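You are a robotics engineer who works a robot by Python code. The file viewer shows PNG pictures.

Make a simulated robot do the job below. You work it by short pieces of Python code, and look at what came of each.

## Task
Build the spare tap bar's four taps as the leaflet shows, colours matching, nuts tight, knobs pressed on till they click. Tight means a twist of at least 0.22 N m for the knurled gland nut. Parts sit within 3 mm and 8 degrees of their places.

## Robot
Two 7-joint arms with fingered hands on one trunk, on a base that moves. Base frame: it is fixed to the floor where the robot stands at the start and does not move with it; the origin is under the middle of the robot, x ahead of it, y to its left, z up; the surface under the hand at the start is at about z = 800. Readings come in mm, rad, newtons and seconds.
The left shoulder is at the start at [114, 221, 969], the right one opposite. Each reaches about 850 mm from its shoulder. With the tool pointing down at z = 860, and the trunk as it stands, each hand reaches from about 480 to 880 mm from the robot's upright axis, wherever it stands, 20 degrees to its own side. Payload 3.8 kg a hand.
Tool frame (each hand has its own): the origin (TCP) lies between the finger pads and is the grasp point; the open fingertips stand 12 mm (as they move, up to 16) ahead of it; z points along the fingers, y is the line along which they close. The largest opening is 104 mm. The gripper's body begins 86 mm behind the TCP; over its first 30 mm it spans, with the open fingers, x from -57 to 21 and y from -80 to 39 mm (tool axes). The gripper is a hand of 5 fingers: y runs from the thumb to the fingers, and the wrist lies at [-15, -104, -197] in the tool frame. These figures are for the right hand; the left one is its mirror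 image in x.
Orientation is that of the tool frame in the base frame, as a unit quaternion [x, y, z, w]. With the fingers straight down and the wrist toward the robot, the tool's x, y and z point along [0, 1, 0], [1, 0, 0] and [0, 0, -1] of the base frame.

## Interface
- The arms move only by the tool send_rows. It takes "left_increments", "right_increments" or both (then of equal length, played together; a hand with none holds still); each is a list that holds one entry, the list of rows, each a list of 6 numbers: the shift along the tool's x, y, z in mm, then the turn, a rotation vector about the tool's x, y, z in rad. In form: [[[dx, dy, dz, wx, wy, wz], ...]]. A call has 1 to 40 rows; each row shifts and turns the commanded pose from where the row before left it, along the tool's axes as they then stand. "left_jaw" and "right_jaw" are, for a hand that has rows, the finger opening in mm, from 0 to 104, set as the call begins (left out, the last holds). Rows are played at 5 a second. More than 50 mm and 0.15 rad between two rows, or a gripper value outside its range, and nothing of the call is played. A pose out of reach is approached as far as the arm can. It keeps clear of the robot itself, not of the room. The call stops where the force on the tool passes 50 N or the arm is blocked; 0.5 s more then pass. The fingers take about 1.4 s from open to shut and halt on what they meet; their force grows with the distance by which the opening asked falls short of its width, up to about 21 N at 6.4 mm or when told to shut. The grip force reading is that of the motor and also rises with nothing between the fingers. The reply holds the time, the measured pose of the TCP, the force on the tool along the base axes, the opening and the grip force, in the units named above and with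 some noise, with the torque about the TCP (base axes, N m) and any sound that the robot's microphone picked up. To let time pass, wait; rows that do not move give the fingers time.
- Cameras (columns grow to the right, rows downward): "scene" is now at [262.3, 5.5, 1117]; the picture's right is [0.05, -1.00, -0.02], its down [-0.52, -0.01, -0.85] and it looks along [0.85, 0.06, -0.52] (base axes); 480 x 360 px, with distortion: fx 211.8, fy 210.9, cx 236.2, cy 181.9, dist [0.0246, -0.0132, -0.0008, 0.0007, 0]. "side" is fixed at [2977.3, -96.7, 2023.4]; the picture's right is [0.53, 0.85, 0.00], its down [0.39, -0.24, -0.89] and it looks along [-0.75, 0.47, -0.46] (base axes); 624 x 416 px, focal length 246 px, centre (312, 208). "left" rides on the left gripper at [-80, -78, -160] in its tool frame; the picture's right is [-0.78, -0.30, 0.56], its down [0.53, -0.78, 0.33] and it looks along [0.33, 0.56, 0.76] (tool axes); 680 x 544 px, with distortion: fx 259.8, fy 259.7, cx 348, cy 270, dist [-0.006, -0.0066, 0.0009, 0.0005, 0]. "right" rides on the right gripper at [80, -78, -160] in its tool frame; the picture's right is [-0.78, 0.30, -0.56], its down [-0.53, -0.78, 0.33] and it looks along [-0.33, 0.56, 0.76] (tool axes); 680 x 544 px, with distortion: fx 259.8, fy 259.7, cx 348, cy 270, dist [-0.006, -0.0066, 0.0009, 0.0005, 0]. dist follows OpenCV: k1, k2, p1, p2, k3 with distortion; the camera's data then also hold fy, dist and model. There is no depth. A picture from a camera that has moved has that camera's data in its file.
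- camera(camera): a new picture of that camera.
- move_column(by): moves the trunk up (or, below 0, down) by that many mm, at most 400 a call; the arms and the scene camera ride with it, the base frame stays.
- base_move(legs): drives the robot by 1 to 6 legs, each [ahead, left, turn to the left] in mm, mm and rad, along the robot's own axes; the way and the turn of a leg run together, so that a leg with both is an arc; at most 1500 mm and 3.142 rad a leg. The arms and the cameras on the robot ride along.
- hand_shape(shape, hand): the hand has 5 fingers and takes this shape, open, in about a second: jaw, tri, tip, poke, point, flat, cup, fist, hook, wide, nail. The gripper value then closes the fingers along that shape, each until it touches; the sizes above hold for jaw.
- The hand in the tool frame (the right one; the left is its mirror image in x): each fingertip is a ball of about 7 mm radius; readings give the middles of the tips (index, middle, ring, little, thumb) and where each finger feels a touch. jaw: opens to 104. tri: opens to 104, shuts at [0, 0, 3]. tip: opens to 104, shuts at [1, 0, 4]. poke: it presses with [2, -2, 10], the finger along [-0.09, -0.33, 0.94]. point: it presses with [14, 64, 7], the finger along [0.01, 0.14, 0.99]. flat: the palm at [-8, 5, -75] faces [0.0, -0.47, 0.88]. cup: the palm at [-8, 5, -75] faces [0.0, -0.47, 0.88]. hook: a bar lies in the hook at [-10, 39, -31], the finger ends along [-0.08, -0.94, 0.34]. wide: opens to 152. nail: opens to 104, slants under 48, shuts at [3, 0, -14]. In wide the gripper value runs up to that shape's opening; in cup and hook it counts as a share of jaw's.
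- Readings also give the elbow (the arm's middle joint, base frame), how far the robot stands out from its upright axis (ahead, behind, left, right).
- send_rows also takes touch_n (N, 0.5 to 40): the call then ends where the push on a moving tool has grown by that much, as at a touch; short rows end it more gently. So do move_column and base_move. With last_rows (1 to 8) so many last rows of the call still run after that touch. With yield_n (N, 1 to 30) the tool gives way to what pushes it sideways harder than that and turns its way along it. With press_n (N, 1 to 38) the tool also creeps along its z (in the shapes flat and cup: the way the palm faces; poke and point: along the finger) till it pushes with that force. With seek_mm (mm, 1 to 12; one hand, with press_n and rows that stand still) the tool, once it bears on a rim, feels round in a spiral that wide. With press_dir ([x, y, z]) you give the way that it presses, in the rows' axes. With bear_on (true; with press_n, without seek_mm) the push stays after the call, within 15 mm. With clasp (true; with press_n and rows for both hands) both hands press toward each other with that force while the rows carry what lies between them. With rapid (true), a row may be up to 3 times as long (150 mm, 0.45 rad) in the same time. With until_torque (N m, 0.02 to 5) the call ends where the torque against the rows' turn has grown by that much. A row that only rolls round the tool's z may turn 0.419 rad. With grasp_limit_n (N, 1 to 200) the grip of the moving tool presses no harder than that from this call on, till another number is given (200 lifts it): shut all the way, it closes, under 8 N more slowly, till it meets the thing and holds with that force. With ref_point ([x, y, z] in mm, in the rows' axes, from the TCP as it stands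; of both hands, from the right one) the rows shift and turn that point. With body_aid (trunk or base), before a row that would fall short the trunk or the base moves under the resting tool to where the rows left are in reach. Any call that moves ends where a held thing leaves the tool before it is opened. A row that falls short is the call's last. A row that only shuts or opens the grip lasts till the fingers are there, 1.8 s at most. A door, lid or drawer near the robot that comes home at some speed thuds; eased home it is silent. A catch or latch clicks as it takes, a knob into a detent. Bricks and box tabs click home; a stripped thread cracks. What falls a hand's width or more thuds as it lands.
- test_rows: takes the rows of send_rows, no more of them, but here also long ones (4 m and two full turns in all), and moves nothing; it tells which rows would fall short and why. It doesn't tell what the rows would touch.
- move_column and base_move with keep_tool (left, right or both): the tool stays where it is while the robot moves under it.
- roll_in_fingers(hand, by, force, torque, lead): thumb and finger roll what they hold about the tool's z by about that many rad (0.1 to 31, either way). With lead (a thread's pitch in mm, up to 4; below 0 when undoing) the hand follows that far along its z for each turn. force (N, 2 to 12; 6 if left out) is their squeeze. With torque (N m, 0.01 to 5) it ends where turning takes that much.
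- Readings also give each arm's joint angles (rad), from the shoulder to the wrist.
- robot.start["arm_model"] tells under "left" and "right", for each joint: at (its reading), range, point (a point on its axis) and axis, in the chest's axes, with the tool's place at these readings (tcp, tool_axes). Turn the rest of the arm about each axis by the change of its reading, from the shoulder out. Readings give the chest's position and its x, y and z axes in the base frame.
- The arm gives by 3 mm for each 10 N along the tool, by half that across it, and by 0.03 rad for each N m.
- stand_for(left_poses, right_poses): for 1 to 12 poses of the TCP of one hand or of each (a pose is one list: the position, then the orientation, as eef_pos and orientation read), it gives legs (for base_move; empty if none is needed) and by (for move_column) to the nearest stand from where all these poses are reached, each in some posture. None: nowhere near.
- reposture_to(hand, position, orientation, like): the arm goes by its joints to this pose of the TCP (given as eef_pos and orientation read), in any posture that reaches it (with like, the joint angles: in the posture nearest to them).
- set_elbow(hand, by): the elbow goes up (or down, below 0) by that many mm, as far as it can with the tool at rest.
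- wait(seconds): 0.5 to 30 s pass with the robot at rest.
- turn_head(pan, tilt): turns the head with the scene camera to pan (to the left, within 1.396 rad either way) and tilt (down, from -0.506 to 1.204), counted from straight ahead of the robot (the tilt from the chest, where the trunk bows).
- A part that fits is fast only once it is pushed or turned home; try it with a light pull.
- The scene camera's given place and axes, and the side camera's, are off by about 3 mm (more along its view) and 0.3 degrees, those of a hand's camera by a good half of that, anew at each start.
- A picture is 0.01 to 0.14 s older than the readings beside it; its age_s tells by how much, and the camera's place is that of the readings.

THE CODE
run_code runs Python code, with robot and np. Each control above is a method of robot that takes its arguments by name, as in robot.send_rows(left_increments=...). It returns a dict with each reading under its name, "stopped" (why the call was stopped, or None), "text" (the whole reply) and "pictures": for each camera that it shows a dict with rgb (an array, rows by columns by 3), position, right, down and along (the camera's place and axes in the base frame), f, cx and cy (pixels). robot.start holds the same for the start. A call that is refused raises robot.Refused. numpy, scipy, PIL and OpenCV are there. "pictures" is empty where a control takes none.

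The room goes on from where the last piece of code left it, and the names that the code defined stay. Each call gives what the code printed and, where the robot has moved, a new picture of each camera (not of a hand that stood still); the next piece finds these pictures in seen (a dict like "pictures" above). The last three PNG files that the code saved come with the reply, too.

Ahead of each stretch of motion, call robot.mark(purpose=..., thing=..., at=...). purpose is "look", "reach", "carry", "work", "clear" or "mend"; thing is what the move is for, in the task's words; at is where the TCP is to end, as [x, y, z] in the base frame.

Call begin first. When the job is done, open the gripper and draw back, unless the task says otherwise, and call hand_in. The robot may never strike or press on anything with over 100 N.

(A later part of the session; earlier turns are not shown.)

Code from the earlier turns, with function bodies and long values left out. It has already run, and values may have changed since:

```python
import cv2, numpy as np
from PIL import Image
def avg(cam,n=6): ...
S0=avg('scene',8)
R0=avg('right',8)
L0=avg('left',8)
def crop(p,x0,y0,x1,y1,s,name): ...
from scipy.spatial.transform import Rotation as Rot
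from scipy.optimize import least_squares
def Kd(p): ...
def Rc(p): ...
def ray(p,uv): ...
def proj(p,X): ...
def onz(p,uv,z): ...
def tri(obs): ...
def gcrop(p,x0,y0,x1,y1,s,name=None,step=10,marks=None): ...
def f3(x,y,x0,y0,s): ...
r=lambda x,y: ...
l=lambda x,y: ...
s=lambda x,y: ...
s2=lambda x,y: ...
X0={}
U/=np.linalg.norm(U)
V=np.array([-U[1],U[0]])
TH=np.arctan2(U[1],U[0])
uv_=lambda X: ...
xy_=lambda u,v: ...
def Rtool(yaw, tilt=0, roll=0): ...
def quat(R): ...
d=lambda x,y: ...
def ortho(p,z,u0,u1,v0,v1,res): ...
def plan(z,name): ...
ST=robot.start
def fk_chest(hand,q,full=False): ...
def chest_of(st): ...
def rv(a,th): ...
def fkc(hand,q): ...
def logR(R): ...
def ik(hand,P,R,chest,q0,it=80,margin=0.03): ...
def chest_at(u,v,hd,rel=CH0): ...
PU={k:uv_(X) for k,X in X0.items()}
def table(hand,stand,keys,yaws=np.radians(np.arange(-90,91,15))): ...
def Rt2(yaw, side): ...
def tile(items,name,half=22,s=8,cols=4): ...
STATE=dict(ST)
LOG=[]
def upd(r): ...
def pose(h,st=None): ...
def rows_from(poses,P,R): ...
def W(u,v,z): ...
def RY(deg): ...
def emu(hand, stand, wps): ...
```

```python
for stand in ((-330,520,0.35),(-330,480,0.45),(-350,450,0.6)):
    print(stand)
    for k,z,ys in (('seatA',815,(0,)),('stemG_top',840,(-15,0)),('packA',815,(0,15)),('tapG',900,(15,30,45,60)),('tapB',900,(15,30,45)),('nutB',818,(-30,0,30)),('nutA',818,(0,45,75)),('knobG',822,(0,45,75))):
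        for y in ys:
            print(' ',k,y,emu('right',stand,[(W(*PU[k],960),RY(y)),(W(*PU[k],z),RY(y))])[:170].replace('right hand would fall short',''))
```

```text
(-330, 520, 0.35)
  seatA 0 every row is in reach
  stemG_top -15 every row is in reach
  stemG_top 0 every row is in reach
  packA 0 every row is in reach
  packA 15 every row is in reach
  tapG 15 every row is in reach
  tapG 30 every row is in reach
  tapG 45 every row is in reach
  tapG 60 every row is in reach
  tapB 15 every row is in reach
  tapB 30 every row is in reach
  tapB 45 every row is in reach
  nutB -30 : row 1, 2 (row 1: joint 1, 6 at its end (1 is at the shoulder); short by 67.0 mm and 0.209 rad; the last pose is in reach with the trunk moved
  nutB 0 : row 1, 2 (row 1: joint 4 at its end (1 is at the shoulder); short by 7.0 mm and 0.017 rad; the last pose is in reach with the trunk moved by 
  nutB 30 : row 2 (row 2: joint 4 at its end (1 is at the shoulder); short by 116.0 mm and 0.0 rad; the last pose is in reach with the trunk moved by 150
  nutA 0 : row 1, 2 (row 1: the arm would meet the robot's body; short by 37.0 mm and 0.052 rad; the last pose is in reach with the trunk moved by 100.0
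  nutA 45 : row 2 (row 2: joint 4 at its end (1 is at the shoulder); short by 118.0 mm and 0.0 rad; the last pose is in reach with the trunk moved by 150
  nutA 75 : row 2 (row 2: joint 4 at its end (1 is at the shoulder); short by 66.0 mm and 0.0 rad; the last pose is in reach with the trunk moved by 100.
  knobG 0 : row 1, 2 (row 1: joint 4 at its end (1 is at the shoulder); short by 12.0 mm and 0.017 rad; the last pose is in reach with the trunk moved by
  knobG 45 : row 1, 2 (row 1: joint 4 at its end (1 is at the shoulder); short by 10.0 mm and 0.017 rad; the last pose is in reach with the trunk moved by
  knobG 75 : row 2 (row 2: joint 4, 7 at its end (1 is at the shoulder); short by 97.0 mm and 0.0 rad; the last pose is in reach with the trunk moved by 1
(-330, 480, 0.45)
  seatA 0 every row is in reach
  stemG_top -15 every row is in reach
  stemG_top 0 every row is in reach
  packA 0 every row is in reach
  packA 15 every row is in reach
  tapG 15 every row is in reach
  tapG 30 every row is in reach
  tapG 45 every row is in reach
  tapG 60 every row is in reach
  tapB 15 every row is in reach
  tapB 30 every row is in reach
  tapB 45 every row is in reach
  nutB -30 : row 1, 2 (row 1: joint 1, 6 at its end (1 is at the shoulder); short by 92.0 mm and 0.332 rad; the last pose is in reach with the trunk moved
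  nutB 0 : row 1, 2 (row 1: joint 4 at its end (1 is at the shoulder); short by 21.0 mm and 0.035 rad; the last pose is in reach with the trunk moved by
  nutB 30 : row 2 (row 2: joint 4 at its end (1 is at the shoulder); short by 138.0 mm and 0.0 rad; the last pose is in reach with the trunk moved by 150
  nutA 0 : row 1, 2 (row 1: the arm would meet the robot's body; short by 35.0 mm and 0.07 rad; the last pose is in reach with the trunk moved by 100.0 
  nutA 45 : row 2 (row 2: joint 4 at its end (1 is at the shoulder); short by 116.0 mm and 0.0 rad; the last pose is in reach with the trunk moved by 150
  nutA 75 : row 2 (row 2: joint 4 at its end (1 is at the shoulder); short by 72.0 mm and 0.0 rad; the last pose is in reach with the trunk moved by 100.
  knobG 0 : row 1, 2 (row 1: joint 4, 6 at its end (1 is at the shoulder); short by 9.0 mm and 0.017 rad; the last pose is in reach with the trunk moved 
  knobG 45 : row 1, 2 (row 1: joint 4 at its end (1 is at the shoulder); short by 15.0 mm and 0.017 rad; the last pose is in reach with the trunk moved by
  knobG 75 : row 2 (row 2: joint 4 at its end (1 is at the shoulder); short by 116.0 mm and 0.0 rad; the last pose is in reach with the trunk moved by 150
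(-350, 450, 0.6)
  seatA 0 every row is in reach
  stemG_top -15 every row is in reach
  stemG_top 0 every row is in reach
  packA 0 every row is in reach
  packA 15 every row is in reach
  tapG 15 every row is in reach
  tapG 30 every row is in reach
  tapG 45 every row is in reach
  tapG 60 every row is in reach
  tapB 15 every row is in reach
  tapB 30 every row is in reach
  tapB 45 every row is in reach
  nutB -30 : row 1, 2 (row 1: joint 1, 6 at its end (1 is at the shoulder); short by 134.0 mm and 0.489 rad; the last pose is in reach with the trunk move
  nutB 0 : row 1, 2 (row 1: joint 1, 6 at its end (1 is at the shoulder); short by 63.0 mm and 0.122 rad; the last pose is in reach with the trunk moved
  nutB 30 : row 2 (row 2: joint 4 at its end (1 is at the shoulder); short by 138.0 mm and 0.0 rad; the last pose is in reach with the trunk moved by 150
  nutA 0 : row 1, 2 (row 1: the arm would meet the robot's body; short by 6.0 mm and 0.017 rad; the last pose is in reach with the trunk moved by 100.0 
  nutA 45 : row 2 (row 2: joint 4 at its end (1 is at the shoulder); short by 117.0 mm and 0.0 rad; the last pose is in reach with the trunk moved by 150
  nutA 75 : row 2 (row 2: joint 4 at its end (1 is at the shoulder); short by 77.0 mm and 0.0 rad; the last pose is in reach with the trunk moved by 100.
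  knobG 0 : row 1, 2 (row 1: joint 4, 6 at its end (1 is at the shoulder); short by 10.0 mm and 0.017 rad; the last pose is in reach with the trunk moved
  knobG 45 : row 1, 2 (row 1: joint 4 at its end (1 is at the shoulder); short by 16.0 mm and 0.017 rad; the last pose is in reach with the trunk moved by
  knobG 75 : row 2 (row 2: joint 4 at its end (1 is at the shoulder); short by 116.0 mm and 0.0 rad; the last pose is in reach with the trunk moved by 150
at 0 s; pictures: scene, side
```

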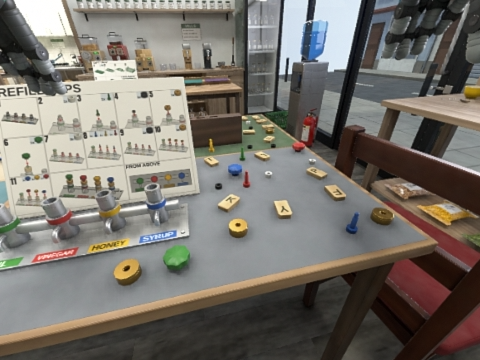

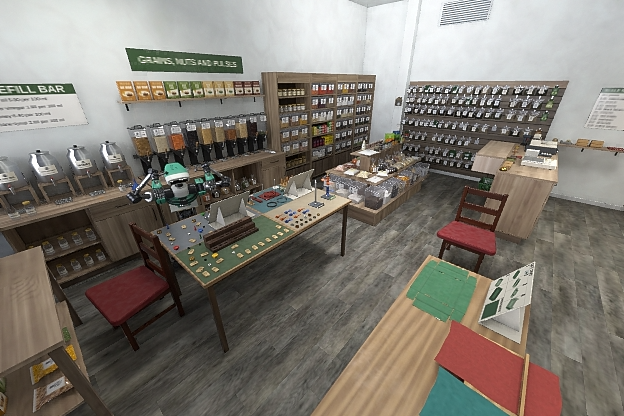

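```python
def leg_to(u,v,hd,frm=None):
    x,y,h=frm if frm is not None else STATE['robot x, y, heading']
    t=xy_(u,v)-np.array([x,y]);c,s_=np.cos(h),np.sin(h)
    dl=np.array([c*t[0]+s_*t[1],-s_*t[0]+c*t[1]]);th=(TH+hd-h+np.pi)%(2*np.pi)-np.pi
    if abs(th)>1e-3:
        Vm=np.array([[np.sin(th),-(1-np.cos(th))],[1-np.cos(th),np.sin(th)]])/th
        dl=np.linalg.solve(Vm,dl)
    return [float(dl[0]),float(dl[1]),float(th)]
def where():
    x,y,h=STATE['robot x, y, heading'];return np.round(uv_([x,y]),1),round((h-TH+np.pi)%(2*np.pi)-np.pi,3)
robot.mark(purpose='reach',thing='white seat washer',at=[float(X0['seatA'][0]),float(X0['seatA'][1]),815.])
lg=leg_to(-330,520,0.35);print(lg)
r_=upd(robot.base_move(legs=[lg]));print(r_['text']);print(where())
r_=upd(robot.move_column(by=100,keep_tool='both'));print(r_['text'])
```

```text
[121.73815955940628, 25.968163934800234, 0.6391956441084892]
time_s: 2.5
left_eef_pos: [341.5, 552.9, 1083.3]
left_orientation: [0.448, 0.894, -0.001, -0.001]
left_force: [0.3, 0.3, -0.4]
left_ft_torque: [-0.04, -0.01, -0.03]
left_grip_width: 103.9
left_grasp_force: 0.1
left_shape: jaw
left_fingertips: [[-6.6, 58.3, 3.1], [10.7, 60.0, 3.7], [28.1, 59.7, 0.1], [43.6, 57.2, -19.2], [0.2, -58.6, 1.9]]
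left_joint angles: [2.208, 1.012, -0.84, 1.89, 1.494, -2.011, 0.785]
left_elbow: [53.2, 591.8, 1033.0]
right_eef_pos: [626.8, 240.8, 1111.6]
right_orientation: [0.448, 0.894, 0.0, 0.0]
right_force: [-1.3, 0.0, -0.1]
right_ft_torque: [-0.02, -0.02, 0.03]
right_grip_width: 103.4
right_grasp_force: 0.1
right_shape: jaw
right_fingertips: [[5.8, 58.0, 3.4], [-10.4, 58.9, 3.6], [-28.3, 59.4, -0.3], [-43.0, 56.7, -18.4], [0.2, -58.4, 2.2]]
right_joint angles: [2.328, 0.714, -0.969, 1.679, -1.74, 2.009, -2.274]
right_elbow: [608.8, -57.4, 1069.0]
trunk travel left (down, up): [-75.0, 381.0]
robot x, y, heading: [105.6, 62.4, 0.641]
stands out: [600.0, 378.0, 536.0, 473.0]
chest position: [168.1, 108.2, 984.2]
chest axes: [[0.7442, 0.5566, -0.3693], [-0.5991, 0.8007, -0.0003], [0.2955, 0.2215, 0.9293]]
head pan, tilt: [0.058, 0.171]
(array([-326.5,  519.8]), np.float64(0.354))
time_s: 4.7
left_eef_pos: [343.9, 554.8, 1083.3]
left_orientation: [0.448, 0.894, -0.001, -0.001]
left_force: [0.7, 0.4, -0.1]
left_ft_torque: [0.0, 0.01, 0.02]
left_grip_width: 103.9
left_grasp_force: 0.0
left_shape: jaw
left_fingertips: [[-6.6, 58.3, 3.1], [10.7, 60.0, 3.7], [28.1, 59.7, 0.1], [43.6, 57.2, -19.2], [0.2, -58.6, 1.9]]
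left_joint angles: [1.805, 1.19, -0.981, 2.075, 1.382, -1.679, 0.808]
left_elbow: [-24.8, 568.5, 1107.3]
right_eef_pos: [626.9, 240.2, 1110.5]
right_orientation: [0.448, 0.894, -0.001, 0.0]
right_force: [-0.3, -0.5, 0.5]
right_ft_torque: [-0.03, 0.01, 0.03]
right_grip_width: 103.4
right_grasp_force: 0.0
right_shape: jaw
right_fingertips: [[5.8, 58.0, 3.4], [-10.4, 58.9, 3.6], [-28.3, 59.4, -0.3], [-43.0, 56.7, -18.4], [0.2, -58.4, 2.2]]
right_joint angles: [1.958, 0.864, -1.115, 1.878, -1.829, 1.742, -2.218]
right_elbow: [580.0, -115.0, 1139.3]
trunk travel left (down, up): [-175.0, 281.0]
robot x, y, heading: [105.6, 62.3, 0.641]
stands out: [601.0, 378.0, 558.0, 502.0]
chest position: [129.3, 80.2, 1098.0]
chest axes: [[0.7833, 0.5854, -0.2094], [-0.5986, 0.801, 0.0], [0.1678, 0.1253, 0.9778]]
head pan, tilt: [0.058, 0.171]
at 5 s; pictures: scene, right, left, side
```

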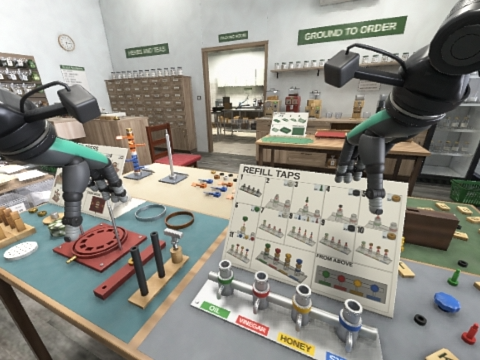

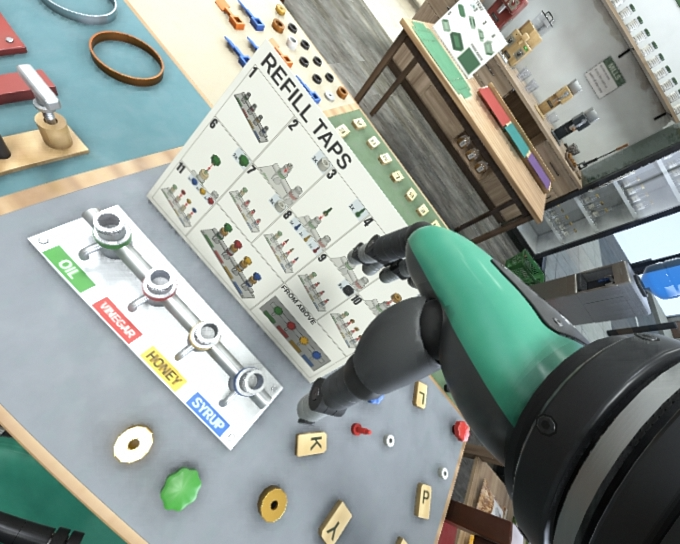

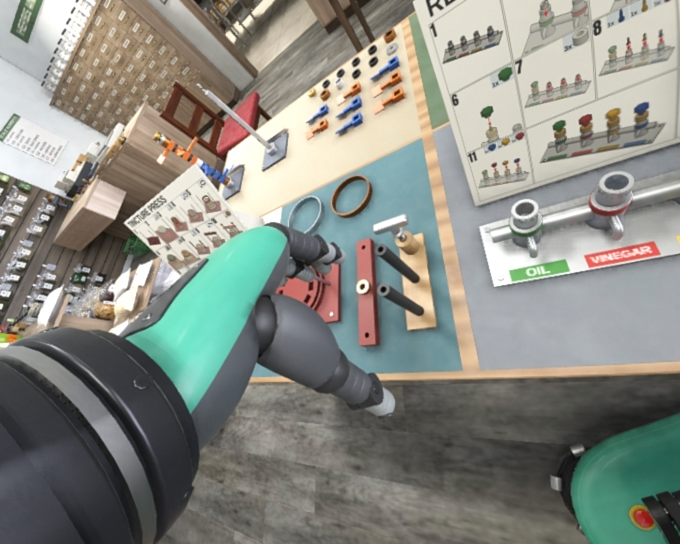

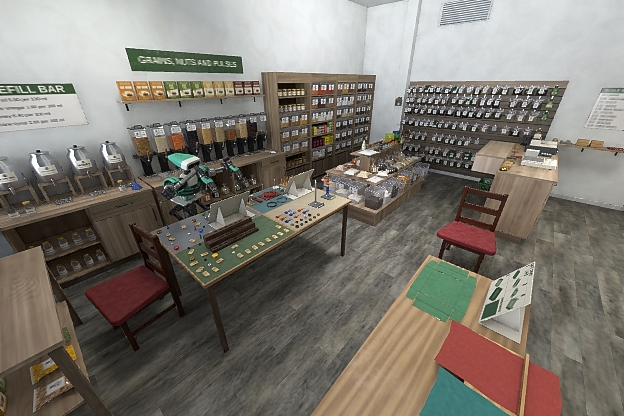

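```python
def avg(cam,n=6,verbose=False):
    ps=[];rs=[]
    for i in range(n):
        r=robot.camera(camera=cam); ps.append(r['pictures'][cam]); rs.append(r)
    p=dict(ps[-1]); f=np.mean([q['rgb'].astype(np.float32) for q in ps],0)
    p['rgb']=np.clip(f+0.5,0,255).astype(np.uint8); p['rgbf']=f
    for k in ('position','right','down','along'):
        a=np.array([q[k] for q in ps]);p[k]=a.mean(0)
        if verbose: print(k,a.std(0))
    if verbose: print(rs[-1].keys(),rs[-1]['text'])
    p['cam']=cam
    return p
R1=avg('right',8,True);L1=avg('left',8);S1=avg('scene',8)
crop(R1,140,30,420,390,4,'a.png');crop(L1,410,0,680,300,4,'b.png');crop(S1,180,150,480,360,5,'c.png')
```

```text
position [1.13686838e-13 0.00000000e+00 2.27373675e-13]
right [0. 0. 0.]
down [0. 0. 0.]
along [0.00000000e+00 1.38777878e-17 0.00000000e+00]
dict_keys(['stopped', 'text', 'taken', 'pictures']) taken
at 5 s; pictures: a.png, b.png, c.png
```

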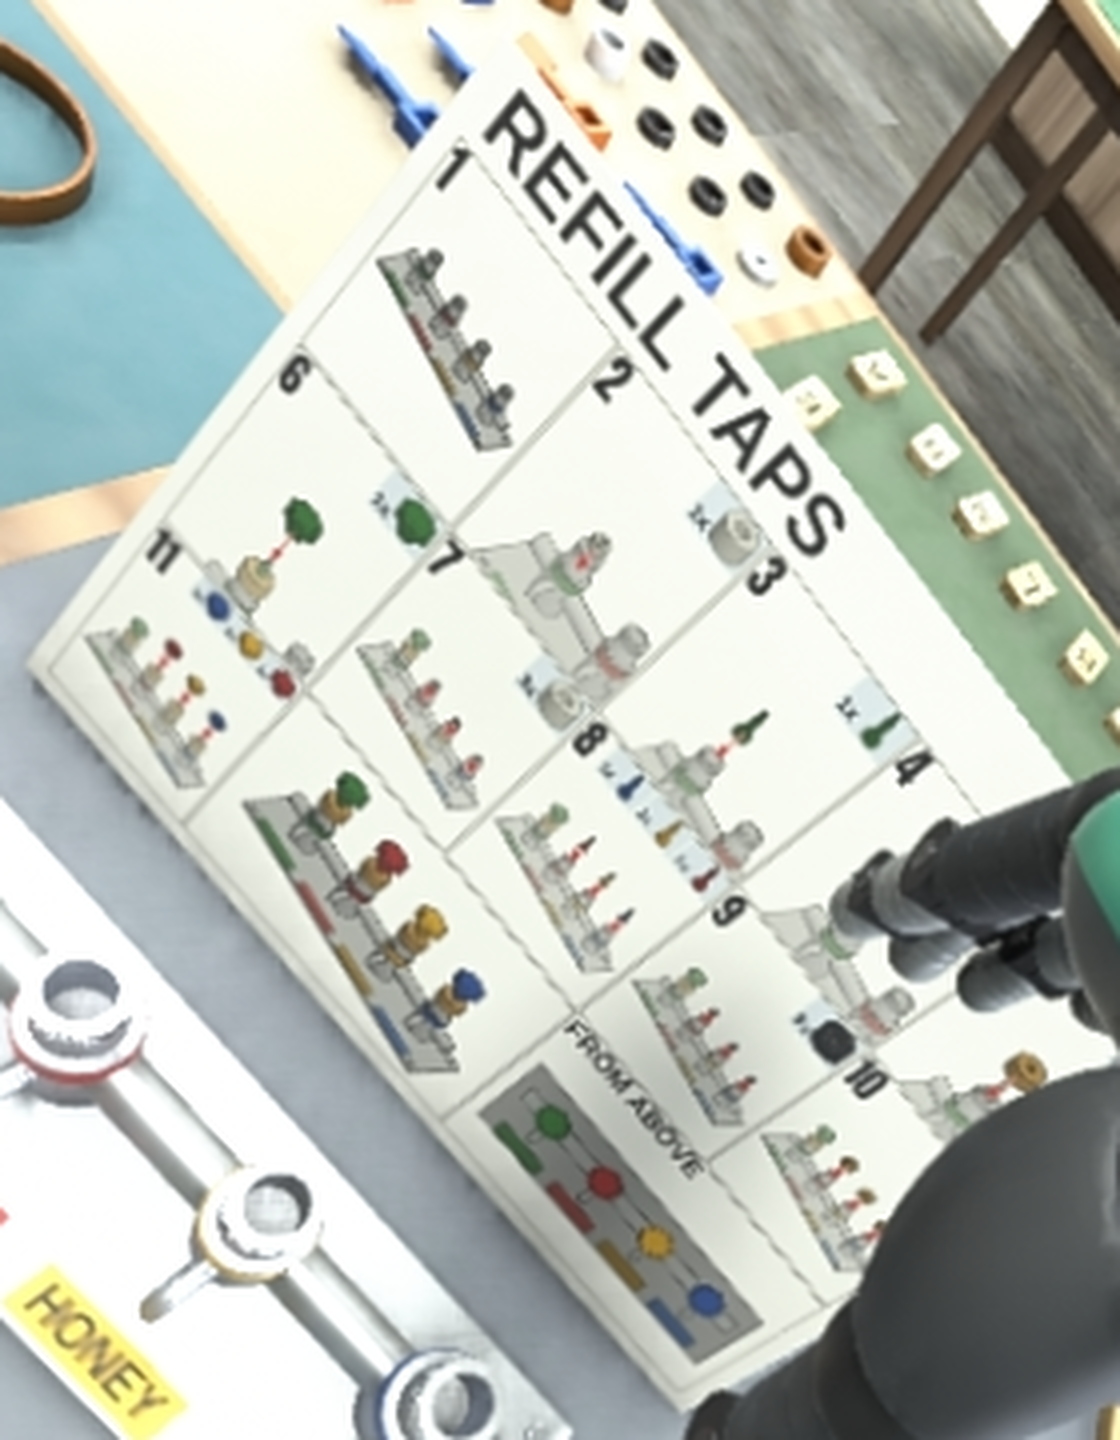

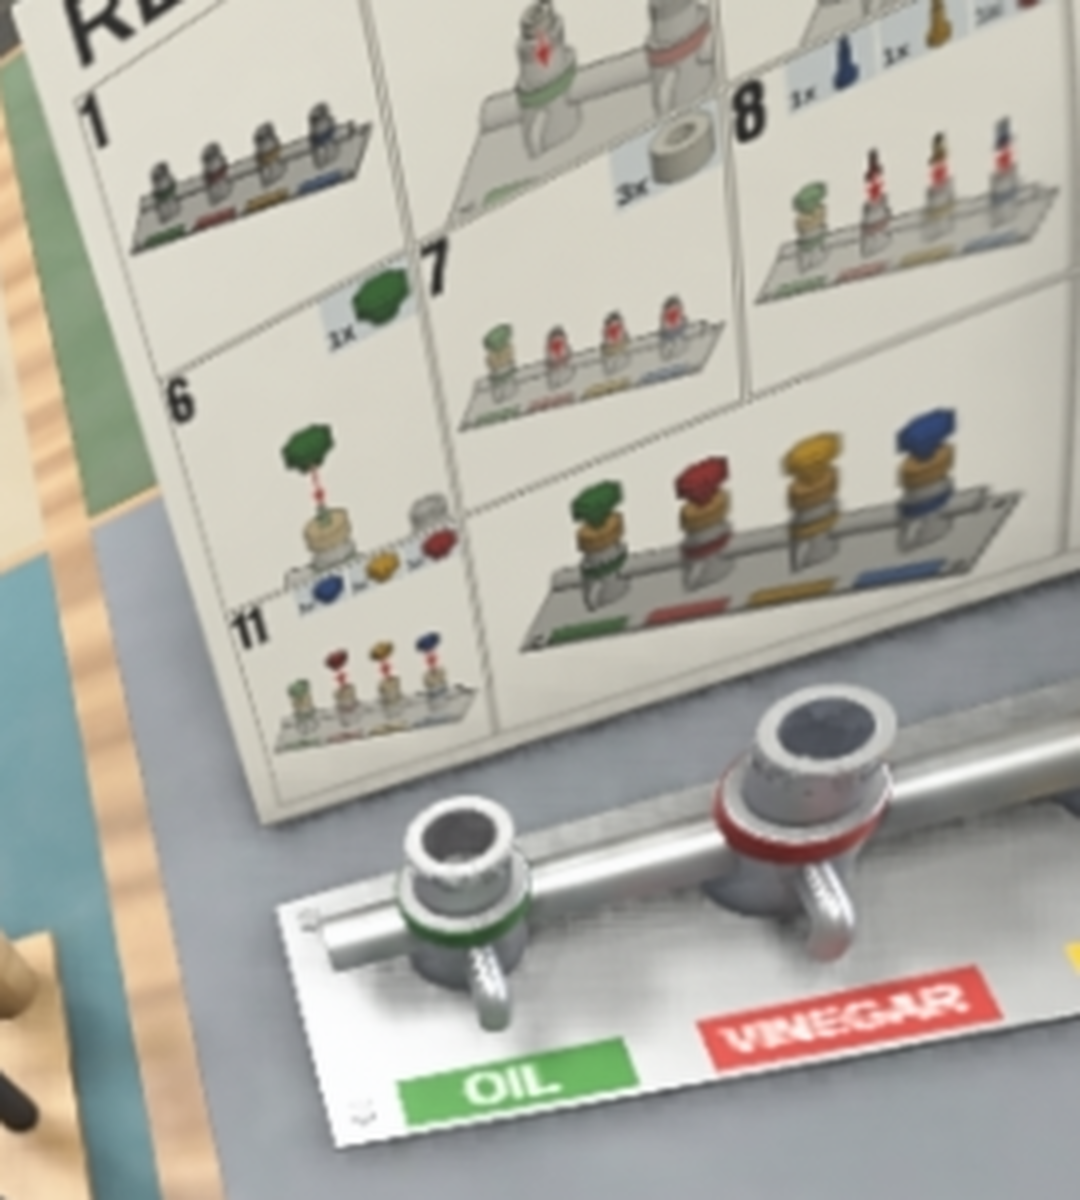

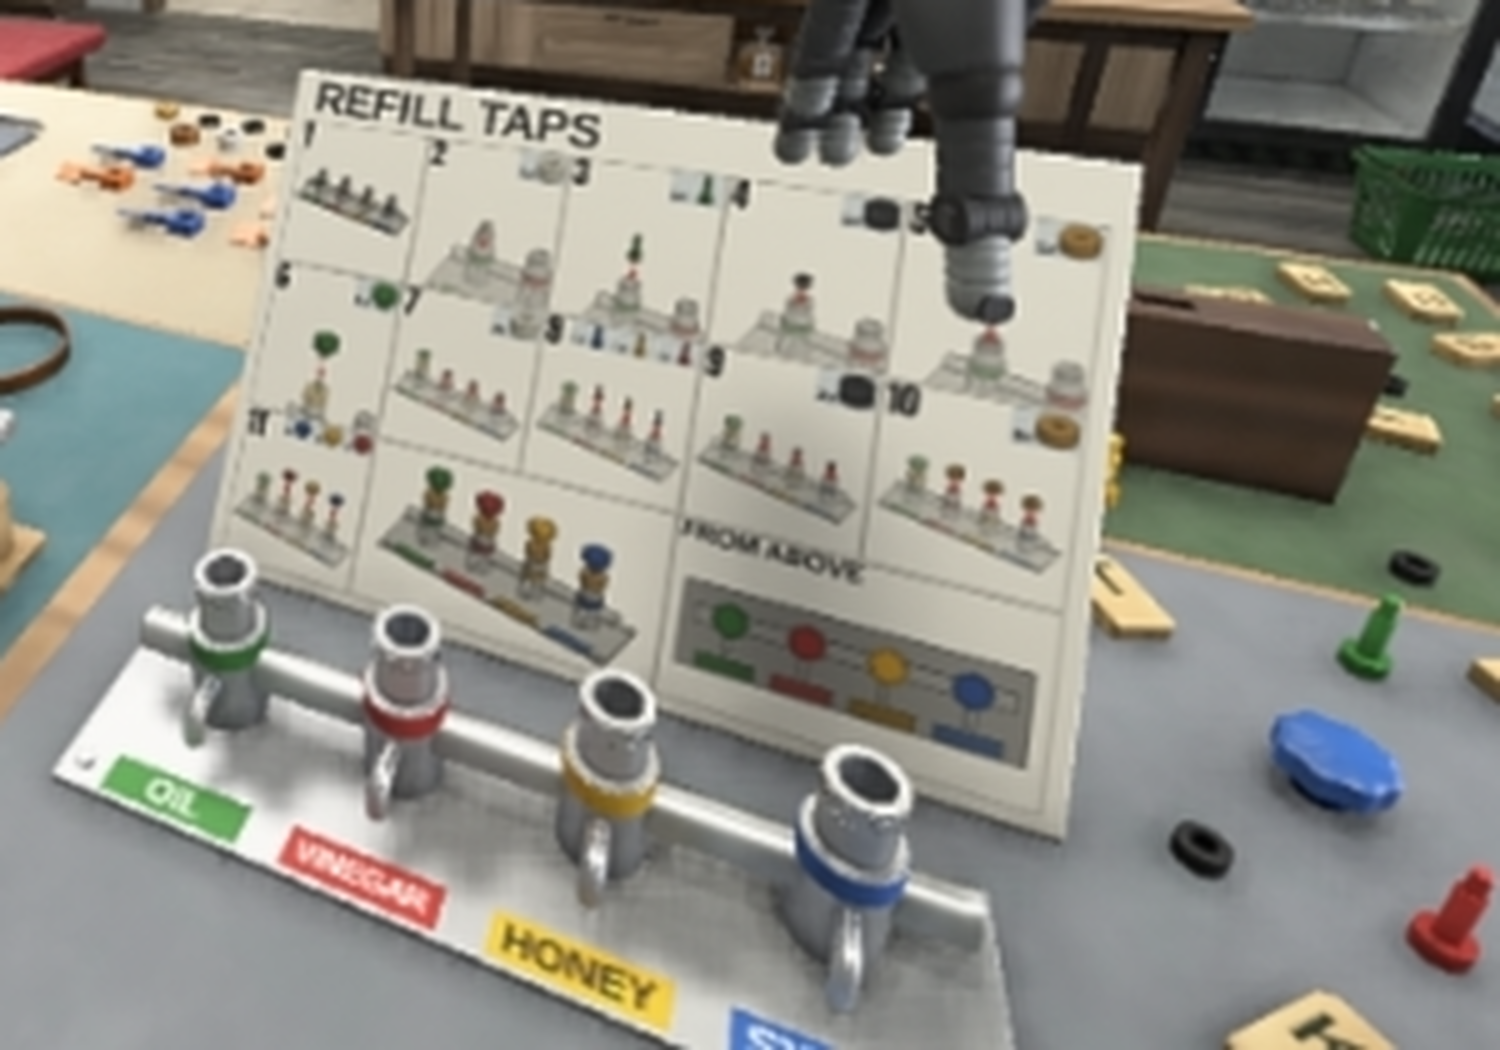

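```python
from scipy.spatial.transform import Slerp
def path(P0,R0_,wps,step=42,rstep=0.13,blend=45,ease=True):
    """wps: list of (P,R). Corners are rounded; gives the poses of the rows."""
    Ps=[np.array(P0,float)]+[np.array(w[0],float) for w in wps];Rs=[R0_]+[w[1] for w in wps]
    seg=[max(np.linalg.norm(Ps[i+1]-Ps[i])/step,np.linalg.norm(Rot.from_matrix(Rs[i].T@Rs[i+1]).as_rotvec())/rstep,1e-4) for i in range(len(wps))]
    cum=np.r_[0,np.cumsum(seg)];sl=Slerp(cum,Rot.from_matrix(np.array(Rs)));Pa=np.array(Ps)
    def lin(t): return np.array([np.interp(t,cum,Pa[:,k]) for k in range(3)])
    def at(t):
        for i in range(1,len(wps)):
            b=min(blend/step,seg[i-1]*0.5,seg[i]*0.5)
            if abs(t-cum[i])<b:
                s_=(t-cum[i]+b)/(2*b);return (1-s_)**2*lin(cum[i]-b)+2*s_*(1-s_)*Pa[i]+s_**2*lin(cum[i]+b)
        return lin(t)
    L=cum[-1];n=int(np.ceil(L+(1.0 if ease and L>1.5 else 0)))
    w=np.ones(n)
    if ease and L>1.5: w[0]=w[-1]=0.5
    ts=np.minimum(np.cumsum(w)/w.sum()*L,L)
    return [(at(t),sl(t).as_matrix()) for t in ts]
def show(r,h):
    P,R=pose(h,r);yaw=np.degrees(np.arctan2(R[1,1],R[0,1])-TH)
    print('t',r['time_s'],h,'stop:',r['stopped'],'| xyz',P,'uv',np.round(uv_(P),1),'yaw %.1f'%((yaw+180)%360-180),'z-axis',np.round(R[:,2],3),'| F',r[h+'_force'],'T',r[h+'_ft_torque'],'| w',r[h+'_grip_width'],'g',r[h+'_grasp_force'])
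    known=('time_s','_eef_pos','_orientation','left_force:','right_force:','_ft_torque:','_grip_width','_grasp_force','_shape','_fingertips','_joint angles','_elbow','trunk travel','robot x, y','stands out','chest ','head pan')
    for ln in r['text'].split('\n'):
        if not any(k in ln[:24] for k in known): print('   >',ln)
def go(h,wps,jaw=None,step=42,test=True,blend=45,ease=True,still=0,rstep=0.13,**kw):
    P,R=pose(h);rows=rows_from(path(P,R,wps,step=step,blend=blend,ease=ease,rstep=rstep),P,R)+[[0.]*6]*still
    assert len(rows)<=40,len(rows)
    if test:
        t=robot.test_rows(**{h+'_increments':[rows]})['text']
        if not t.startswith('every row'): print('NOT MOVED:',t);return None
    a={h+'_increments':[rows]}
    if jaw is not None:a[h+'_jaw']=float(jaw)
    r=upd(robot.send_rows(**a,**kw));show(r,h);return r
def mark(purpose,thing,P): robot.mark(purpose=purpose,thing=thing,at=[round(float(x),1) for x in P])
P=np.r_[X0['seatA'][:2],875]
mark('reach','white seat washer',np.r_[P[:2],818])
r_=upd(robot.hand_shape(shape='tip',hand='right'));show(r_,'right');print(r_['right_fingertips'])
r_=go('right',[(P+[0,0,70],RY(5)),(P,RY(5))],jaw=40);print(r_['right_fingertips'],r_['right_joint angles'],r_['right_elbow'],r_['pictures'].keys())
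R2=avg('right',4);gcrop(R2,250,200,450,400,6,'a.png');
```

```text
t 5.6 right stop: None | xyz [ 625.6  240.2 1112.3] uv [222.5 543. ] yaw 20.2 z-axis [ 0.  0. -1.] | F [-0.6, -0.4, -0.4] T [0.0, 0.01, 0.01] | w 97.7 g 0.2
[[0.5, 57.9, 2.5], [-9.2, -2.4, -46.1], [-25.1, -7.0, -49.9], [-37.2, -9.4, -57.1], [0.2, -58.4, 2.2]]
t 9.3 right stop: None | xyz [807.  -47.5 876. ] uv [315.  215.7] yaw 5.3 z-axis [ 0.002 -0.004 -1.   ] | F [0.4, -0.4, -0.6] T [0.03, 0.01, 0.03] | w 39.1 g 0.1
   > right joints allow a turn about the tool's z of: [3.316, -0.175]
[[0.0, 27.3, 4.2], [-9.1, -2.9, -47.2], [-24.7, -7.3, -54.7], [-35.9, -8.0, -61.4], [-0.1, -28.6, 3.2]] [1.414, 1.696, -1.281, 1.845, -1.868, 0.909, -2.602] [465.7, -311.6, 1096.9] dict_keys([])
at 9 s; pictures: scene, right, side, a.png
```

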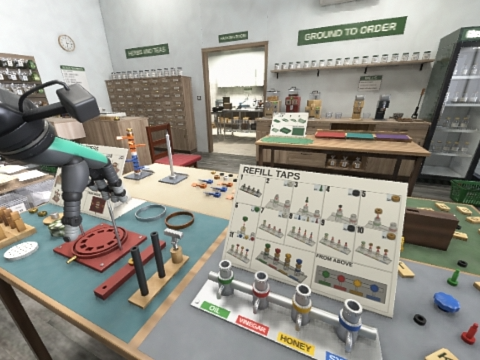

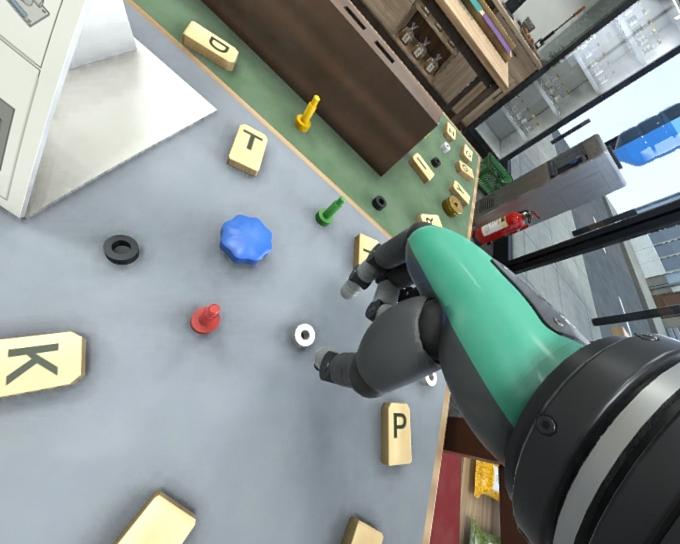

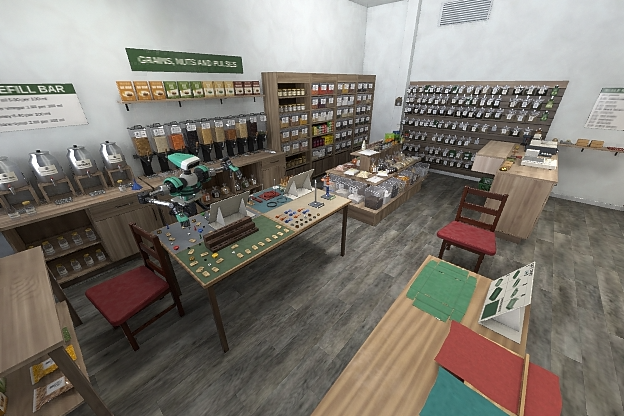

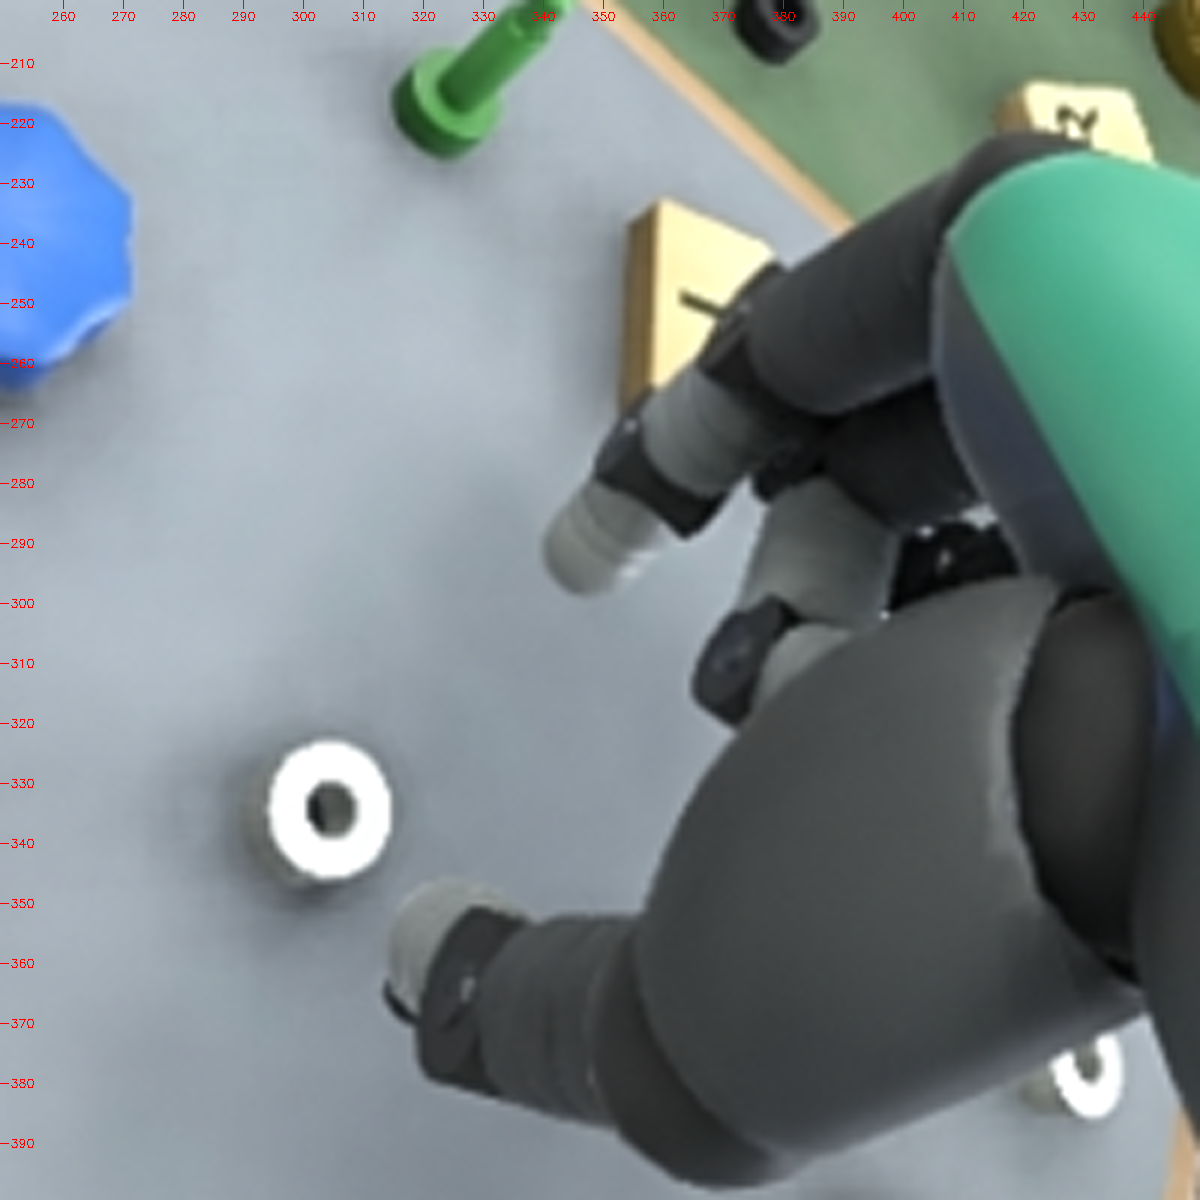

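```python
for r in LOG[-3:]: print(r['left_eef_pos'],r['left_orientation'],r['robot x, y, heading'],r['left_elbow'])
from scipy.ndimage import map_coordinates,gaussian_filter1d
def campose_in_tool(p,h,st):
    P,R=pose(h,st);return R.T@(p['position']-P),R.T@Rc(p)
print(campose_in_tool(R2,'right',STATE));print(campose_in_tool(R0,'right',ST));print(campose_in_tool(R1,'right',LOG[1]))
def circ(c,r,a,n=None):
    if n is None: return np.array(c)+r*np.c_[np.cos(a),np.sin(a),0*a]
def edges(p,c,r,pol,ang=None,w=2.5,ch=None,minc=6):
    """sub-pixel edge points near the level circle (c,r). pol=+1: brighter inside, -1: darker inside, 0: any"""
    a=np.linspace(0,2*np.pi,72,endpoint=False) if ang is None else ang
    uv=proj(p,circ(c,r,a));t=proj(p,circ(c,r,a+0.01))-uv;t/=np.linalg.norm(t,axis=1,keepdims=True)
    n=np.c_[t[:,1],-t[:,0]];n*=np.sign(np.sum(n*(uv-proj(p,np.array(c,float))),1))[:,None]
    s_=np.arange(-w-1,w+1.01,0.1);pts=uv[:,None]+s_[None,:,None]*n[:,None]
    f=p.get('rgbf',p['rgb']).astype(float)
    x0=max(0,int(pts[...,0].min())-8);y0=max(0,int(pts[...,1].min())-8);f=f[y0:int(pts[...,1].max())+9,x0:int(pts[...,0].max())+9]
    chans=[f@np.array(ch if ch is not None else [1/3]*3)] if (pol!=0 or ch is not None) else [f[...,i] for i in range(3)]
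    gs=[np.gradient(map_coordinates(g,[pts[...,1]-y0,pts[...,0]-x0],order=3,mode='nearest'),0.1,axis=1) for g in chans]
    g=-pol*gs[0] if pol!=0 else np.sqrt(np.mean(np.square(gs),0))
    g=gaussian_filter1d(g,3,axis=1)
    out=[]
    for i in range(len(a)):
        j=10+np.argmax(g[i,10:-10])
        if j<=10 or j>=len(s_)-11 or g[i,j]<minc: continue
        out.append((a[i],*(uv[i]+s_[j]*n[i]),g[i,j]))
    return np.array(out).reshape(-1,4)
def fitc(p,c,r,pol,ang=None,w=2.5,ch=None,fixr=False,it=3,minc=6):
    c=np.array(c,float)
    for k in range(it):
        E=edges(p,c,r,pol,ang,w if k==0 else min(w,1.5),ch,minc)
        X=onz(p,E[:,1:3],c[2])[:,:2]
        fn=lambda q:np.linalg.norm(X-q[:2],axis=1)-(r if fixr else q[2])
        sol=least_squares(fn,np.r_[c[:2],r],loss='cauchy',f_scale=0.2)
        c[:2]=sol.x[:2];r=r if fixr else sol.x[2]
    return dict(c=c,r=r,res=np.median(np.abs(sol.fun)),E=E,n=len(E))
def pf(n,f): print(n,np.round(f['c'],2),'r %.2f res %.2f n %d'%(f['r'],f['res'],f['n']))
def overlay(p,items,name=None,half=30,s=12,c=None):
    c=proj(p,np.array(items[0][0],float)) if c is None else c
    x0=max(0,int(c[0])-half);y0=max(0,int(c[1])-half)
    im=gcrop(p,x0,y0,x0+2*half,y0+2*half,s)
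    for it_ in items:
        uv=proj(p,circ(it_[0],it_[1],np.linspace(0,2*np.pi,48,endpoint=False)))
        for m in uv: cv2.circle(im,(int(round((m[0]-x0+.5)*s)),int(round((m[1]-y0+.5)*s))),1,it_[2] if len(it_)>2 else (255,0,255),-1)
    if name: Image.fromarray(im).save(name)
    return im
c=onz(R2,(304.5,334.3),815)
fo=fitc(R2,c,10.5,+1);pf('seat outer',fo);fi=fitc(R2,c,4,-1);pf('seat hole',fi)
print('tips',proj(R2,pose('right')[0]+np.array(STATE['right_fingertips'])[[0,4]]@pose('right')[1].T))
overlay(R2,[(fo['c'],fo['r']),(fi['c'],fi['r']),(fi['c']-[0,0,10],10,(0,255,0))],'a.png',half=24,s=20)
tile([(R2,(122,247)),(R2,(208,316)),(R2,(330,211)),(R2,(309,113)),(R2,(246,240)),(R2,(452,205))],'b.png',half=28,s=8,cols=3)
```

```text
[343.9, 554.8, 1083.3] [0.448, 0.894, -0.001, -0.001] [105.6, 62.3, 0.641] [-24.8, 568.5, 1107.3]
[341.0, 553.1, 1083.8] [0.448, 0.894, -0.001, -0.001] [105.5, 62.2, 0.641] [-23.1, 566.7, 1108.9]
[341.0, 552.9, 1084.1] [0.448, 0.894, 0.0, -0.001] [105.5, 62.2, 0.641] [-23.1, 566.7, 1108.9]
(array([  81.414824  ,  -76.41427977, -158.70738571]), array([[-0.77666744, -0.53210855, -0.33711745],
       [ 0.29275802, -0.77879023,  0.55477791],
       [-0.55774584,  0.3321841 ,  0.76064006]]))
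(array([  79.7734059 ,  -77.1265941 , -160.20406422]), array([[-0.77649953, -0.53510754, -0.33272873],
       [ 0.29574941, -0.77576739,  0.55742016],
       [-0.55639983,  0.33443217,  0.76064075]]))
(array([  80.57917987,  -77.40985088, -159.53410531]), array([[-0.77694   , -0.53394647, -0.33356469],
       [ 0.29701457, -0.77802115,  0.5535932 ],
       [-0.55510952,  0.33103513,  0.76306564]]))
seat outer [803.81 -47.24 815.  ] r 10.06 res 0.08 n 72
seat hole [803.77 -47.34 815.  ] r 4.18 res 0.08 n 72
tips [[351.40206718 290.72178596]
 [328.9636613  357.84162628]]
at 9 s; pictures: a.png, b.png
```

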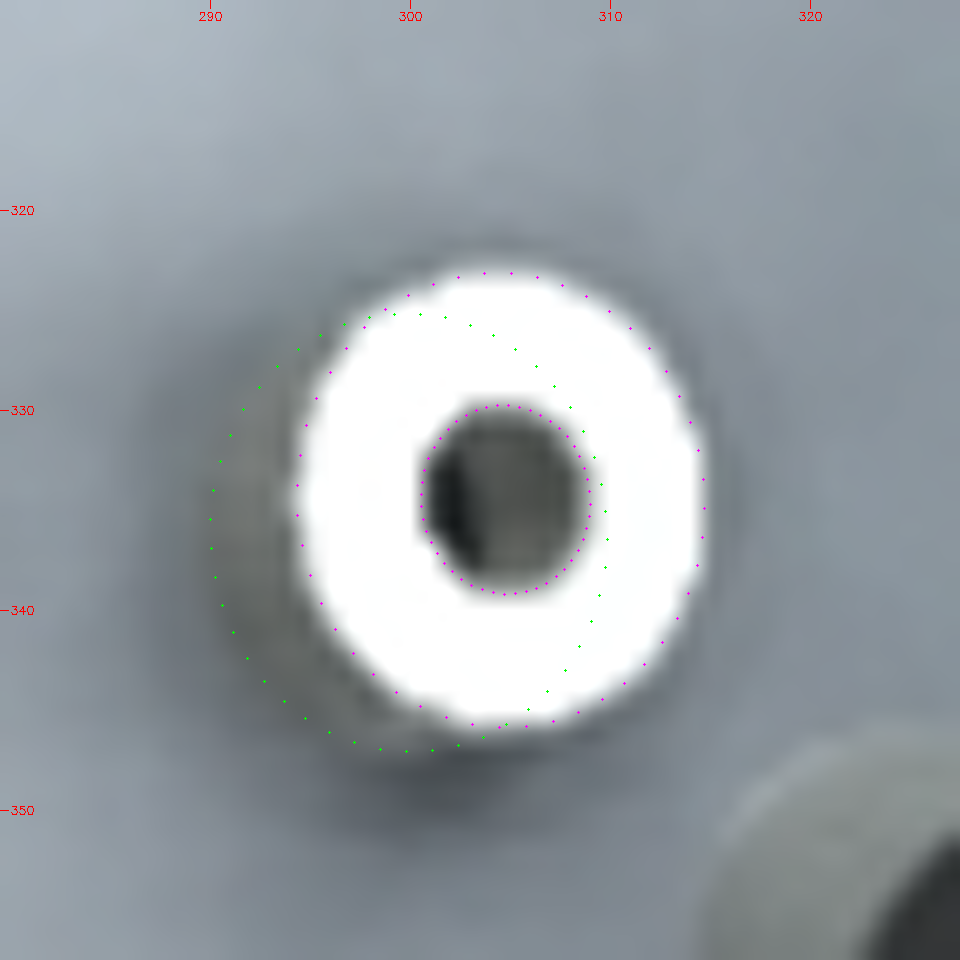

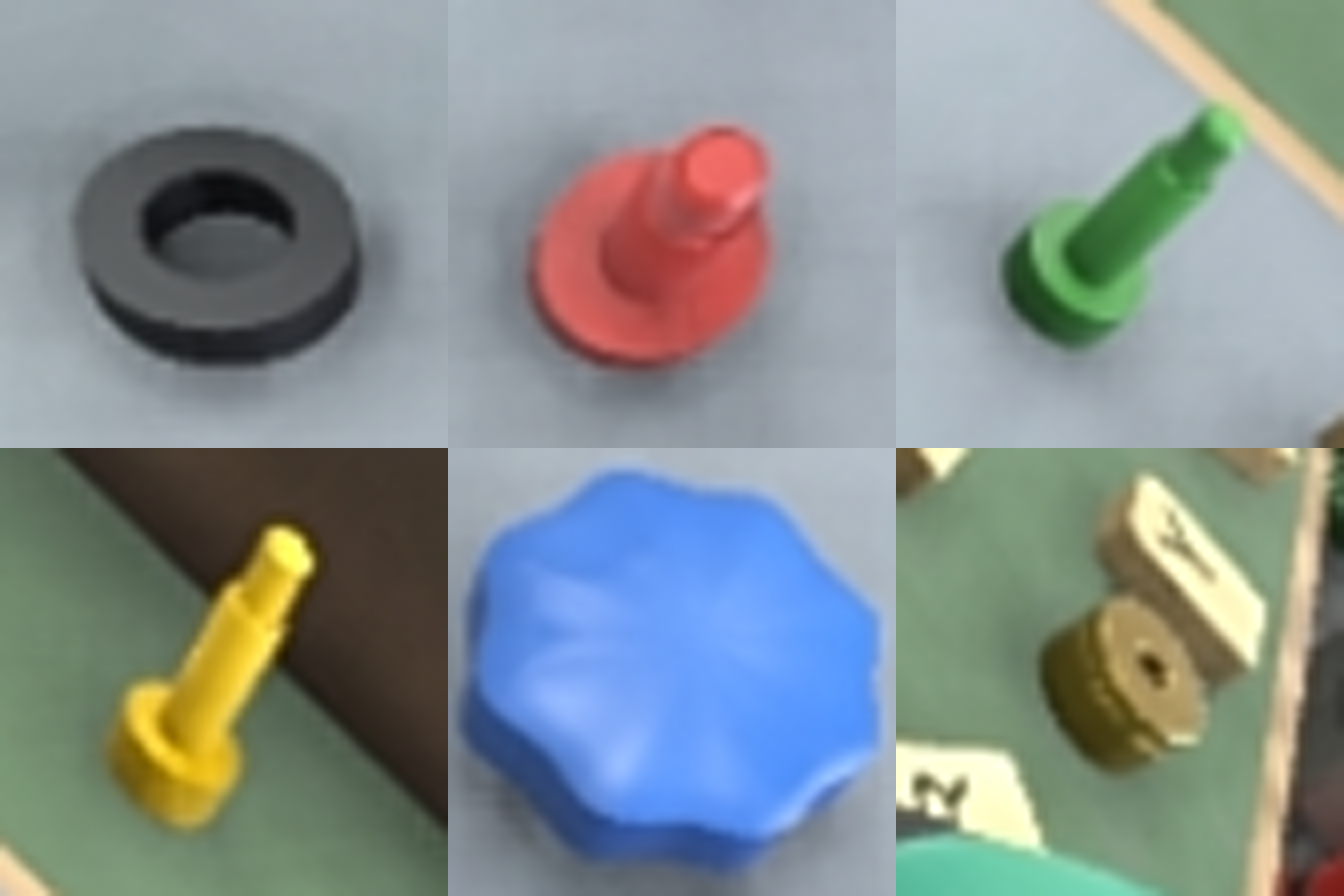

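```python
print(seen['right']['position'],R2['position'])
r_=upd(robot.wait(seconds=0.5));show(r_,'right')
R3=avg('right',4);print(R3['position']);print(campose_in_tool(R3,'right',STATE))
cp,cR=chest_of(STATE);T,A,_,_=fkc('right',STATE['right_joint angles']);print('fk',cp+cR@T)
print(np.abs(R3['rgbf']-R2['rgbf']).mean())
a=robot.camera(camera='right')['pictures']['right'];b=robot.camera(camera='right')['pictures']['right'];print((a['rgb'].astype(float)-b['rgb']).std(),a['age_s'],b['age_s'])
fo=fitc(R3,fo['c'],10,+1);pf('seat outer',fo)
```

```text
[7.0550e+02 4.0000e-01 1.0343e+03] [7.0550e+02 4.0000e-01 1.0343e+03]
t 9.8 right stop: None | xyz [807.1 -47.4 876.1] uv [315.1 215.8] yaw 5.3 z-axis [ 0.002 -0.004 -1.   ] | F [0.3, -0.5, 0.2] T [0.0, 0.03, -0.03] | w 39.1 g 0.0
   > left_mean force: [0.22, 0.01, -0.09]
   > right_mean force: [0.14, 0.49, 0.22]
[7.0550e+02 5.0000e-01 1.0344e+03]
(array([  81.45189851,  -76.50715298, -158.70760464]), array([[-0.77664727, -0.53221834, -0.33699057],
       [ 0.29287938, -0.77870156,  0.55483831],
       [-0.55771021,  0.33221607,  0.76065222]]))
fk [806.37091377 -46.07407131 876.54242075]
3.671421
1.1541752723447773 0.051 0.051
seat outer [803.74 -47.3  815.  ] r 10.05 res 0.08 n 72
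at 10 s; pictures: scene, side
```

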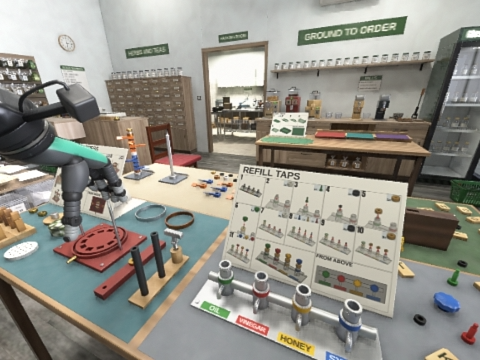

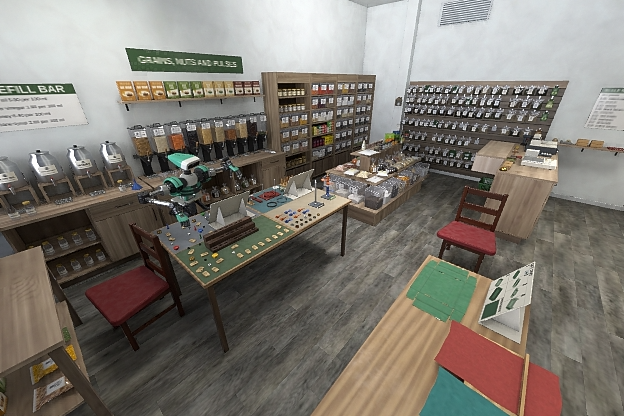

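```python
for p,c in ((R0,'right'),(L0,'left'),(S0,'scene'),(R1,'right'),(L1,'left'),(S1,'scene'),(R3,'right')): p['cam']=c
VIEWS=dict(R0=R0,L0=L0,S0=S0,R1=R1,L1=L1,S1=S1,R3=R3)
# SIFT matches on affine-simulated pictures
sift=cv2.SIFT_create(contrastThreshold=0.02)
def feats(p):
    out=[];des=[]
    # views rectified to the table plane and to the leaflet plane
    pl=[(W(0,1000,812),np.r_[-V,0],np.r_[U,0],(1000,600)),]
    b=W(279,420,807);t=W(435,420,1063);e=(t-b)/np.linalg.norm(t-b)
    pl.append((b+np.r_[V,0]*460,np.r_[-V,0],e,(470,310)))
    res=[]
    for o,ex,ey,(w,h) in pl:
        sc=1.0 if w>600 else 0.7
        xx,yy=np.meshgrid(np.arange(0,w,sc),np.arange(h,0,-sc))
        X=o+xx[...,None]*ex+yy[...,None]*ey
        Xc=(X.reshape(-1,3)-p['position'])@Rc(p);K,dd=Kd(p)
        x=Xc[:,0]/Xc[:,2];y=Xc[:,1]/Xc[:,2];r2=x*x+y*y;k=1+dd[0]*r2+dd[1]*r2*r2
        mx=((x*k+2*dd[2]*x*y+dd[3]*(r2+2*x*x))*K[0,0]+K[0,2]);my=((y*k+dd[2]*(r2+2*y*y)+2*dd[3]*x*y)*K[1,1]+K[1,2])
        bad=(Xc[:,2]<=0)|(r2>3.2);mx[bad]=-10;my[bad]=-10
        mx=mx.reshape(xx.shape).astype(np.float32);my=my.reshape(xx.shape).astype(np.float32)
        im=cv2.remap(p['rgb'],mx,my,cv2.INTER_CUBIC);res.append((im,mx,my))
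    return res
RECT={k:feats(p) for k,p in VIEWS.items()}
Image.fromarray(np.vstack([np.hstack([cv2.resize(RECT[k][0][0],None,fx=.7,fy=.7) for k in ks]) for ks in (('R0','L0'),('R1','R3'),('S0','S1'))])).save('a.png')
Image.fromarray(np.vstack([np.hstack([RECT[k][1][0] for k in ks]) for ks in (('R0','L0'),('R1','L1'),('S0','S1'))])).save('b.png')
```

```text
at 10 s; pictures: a.png, b.png
```

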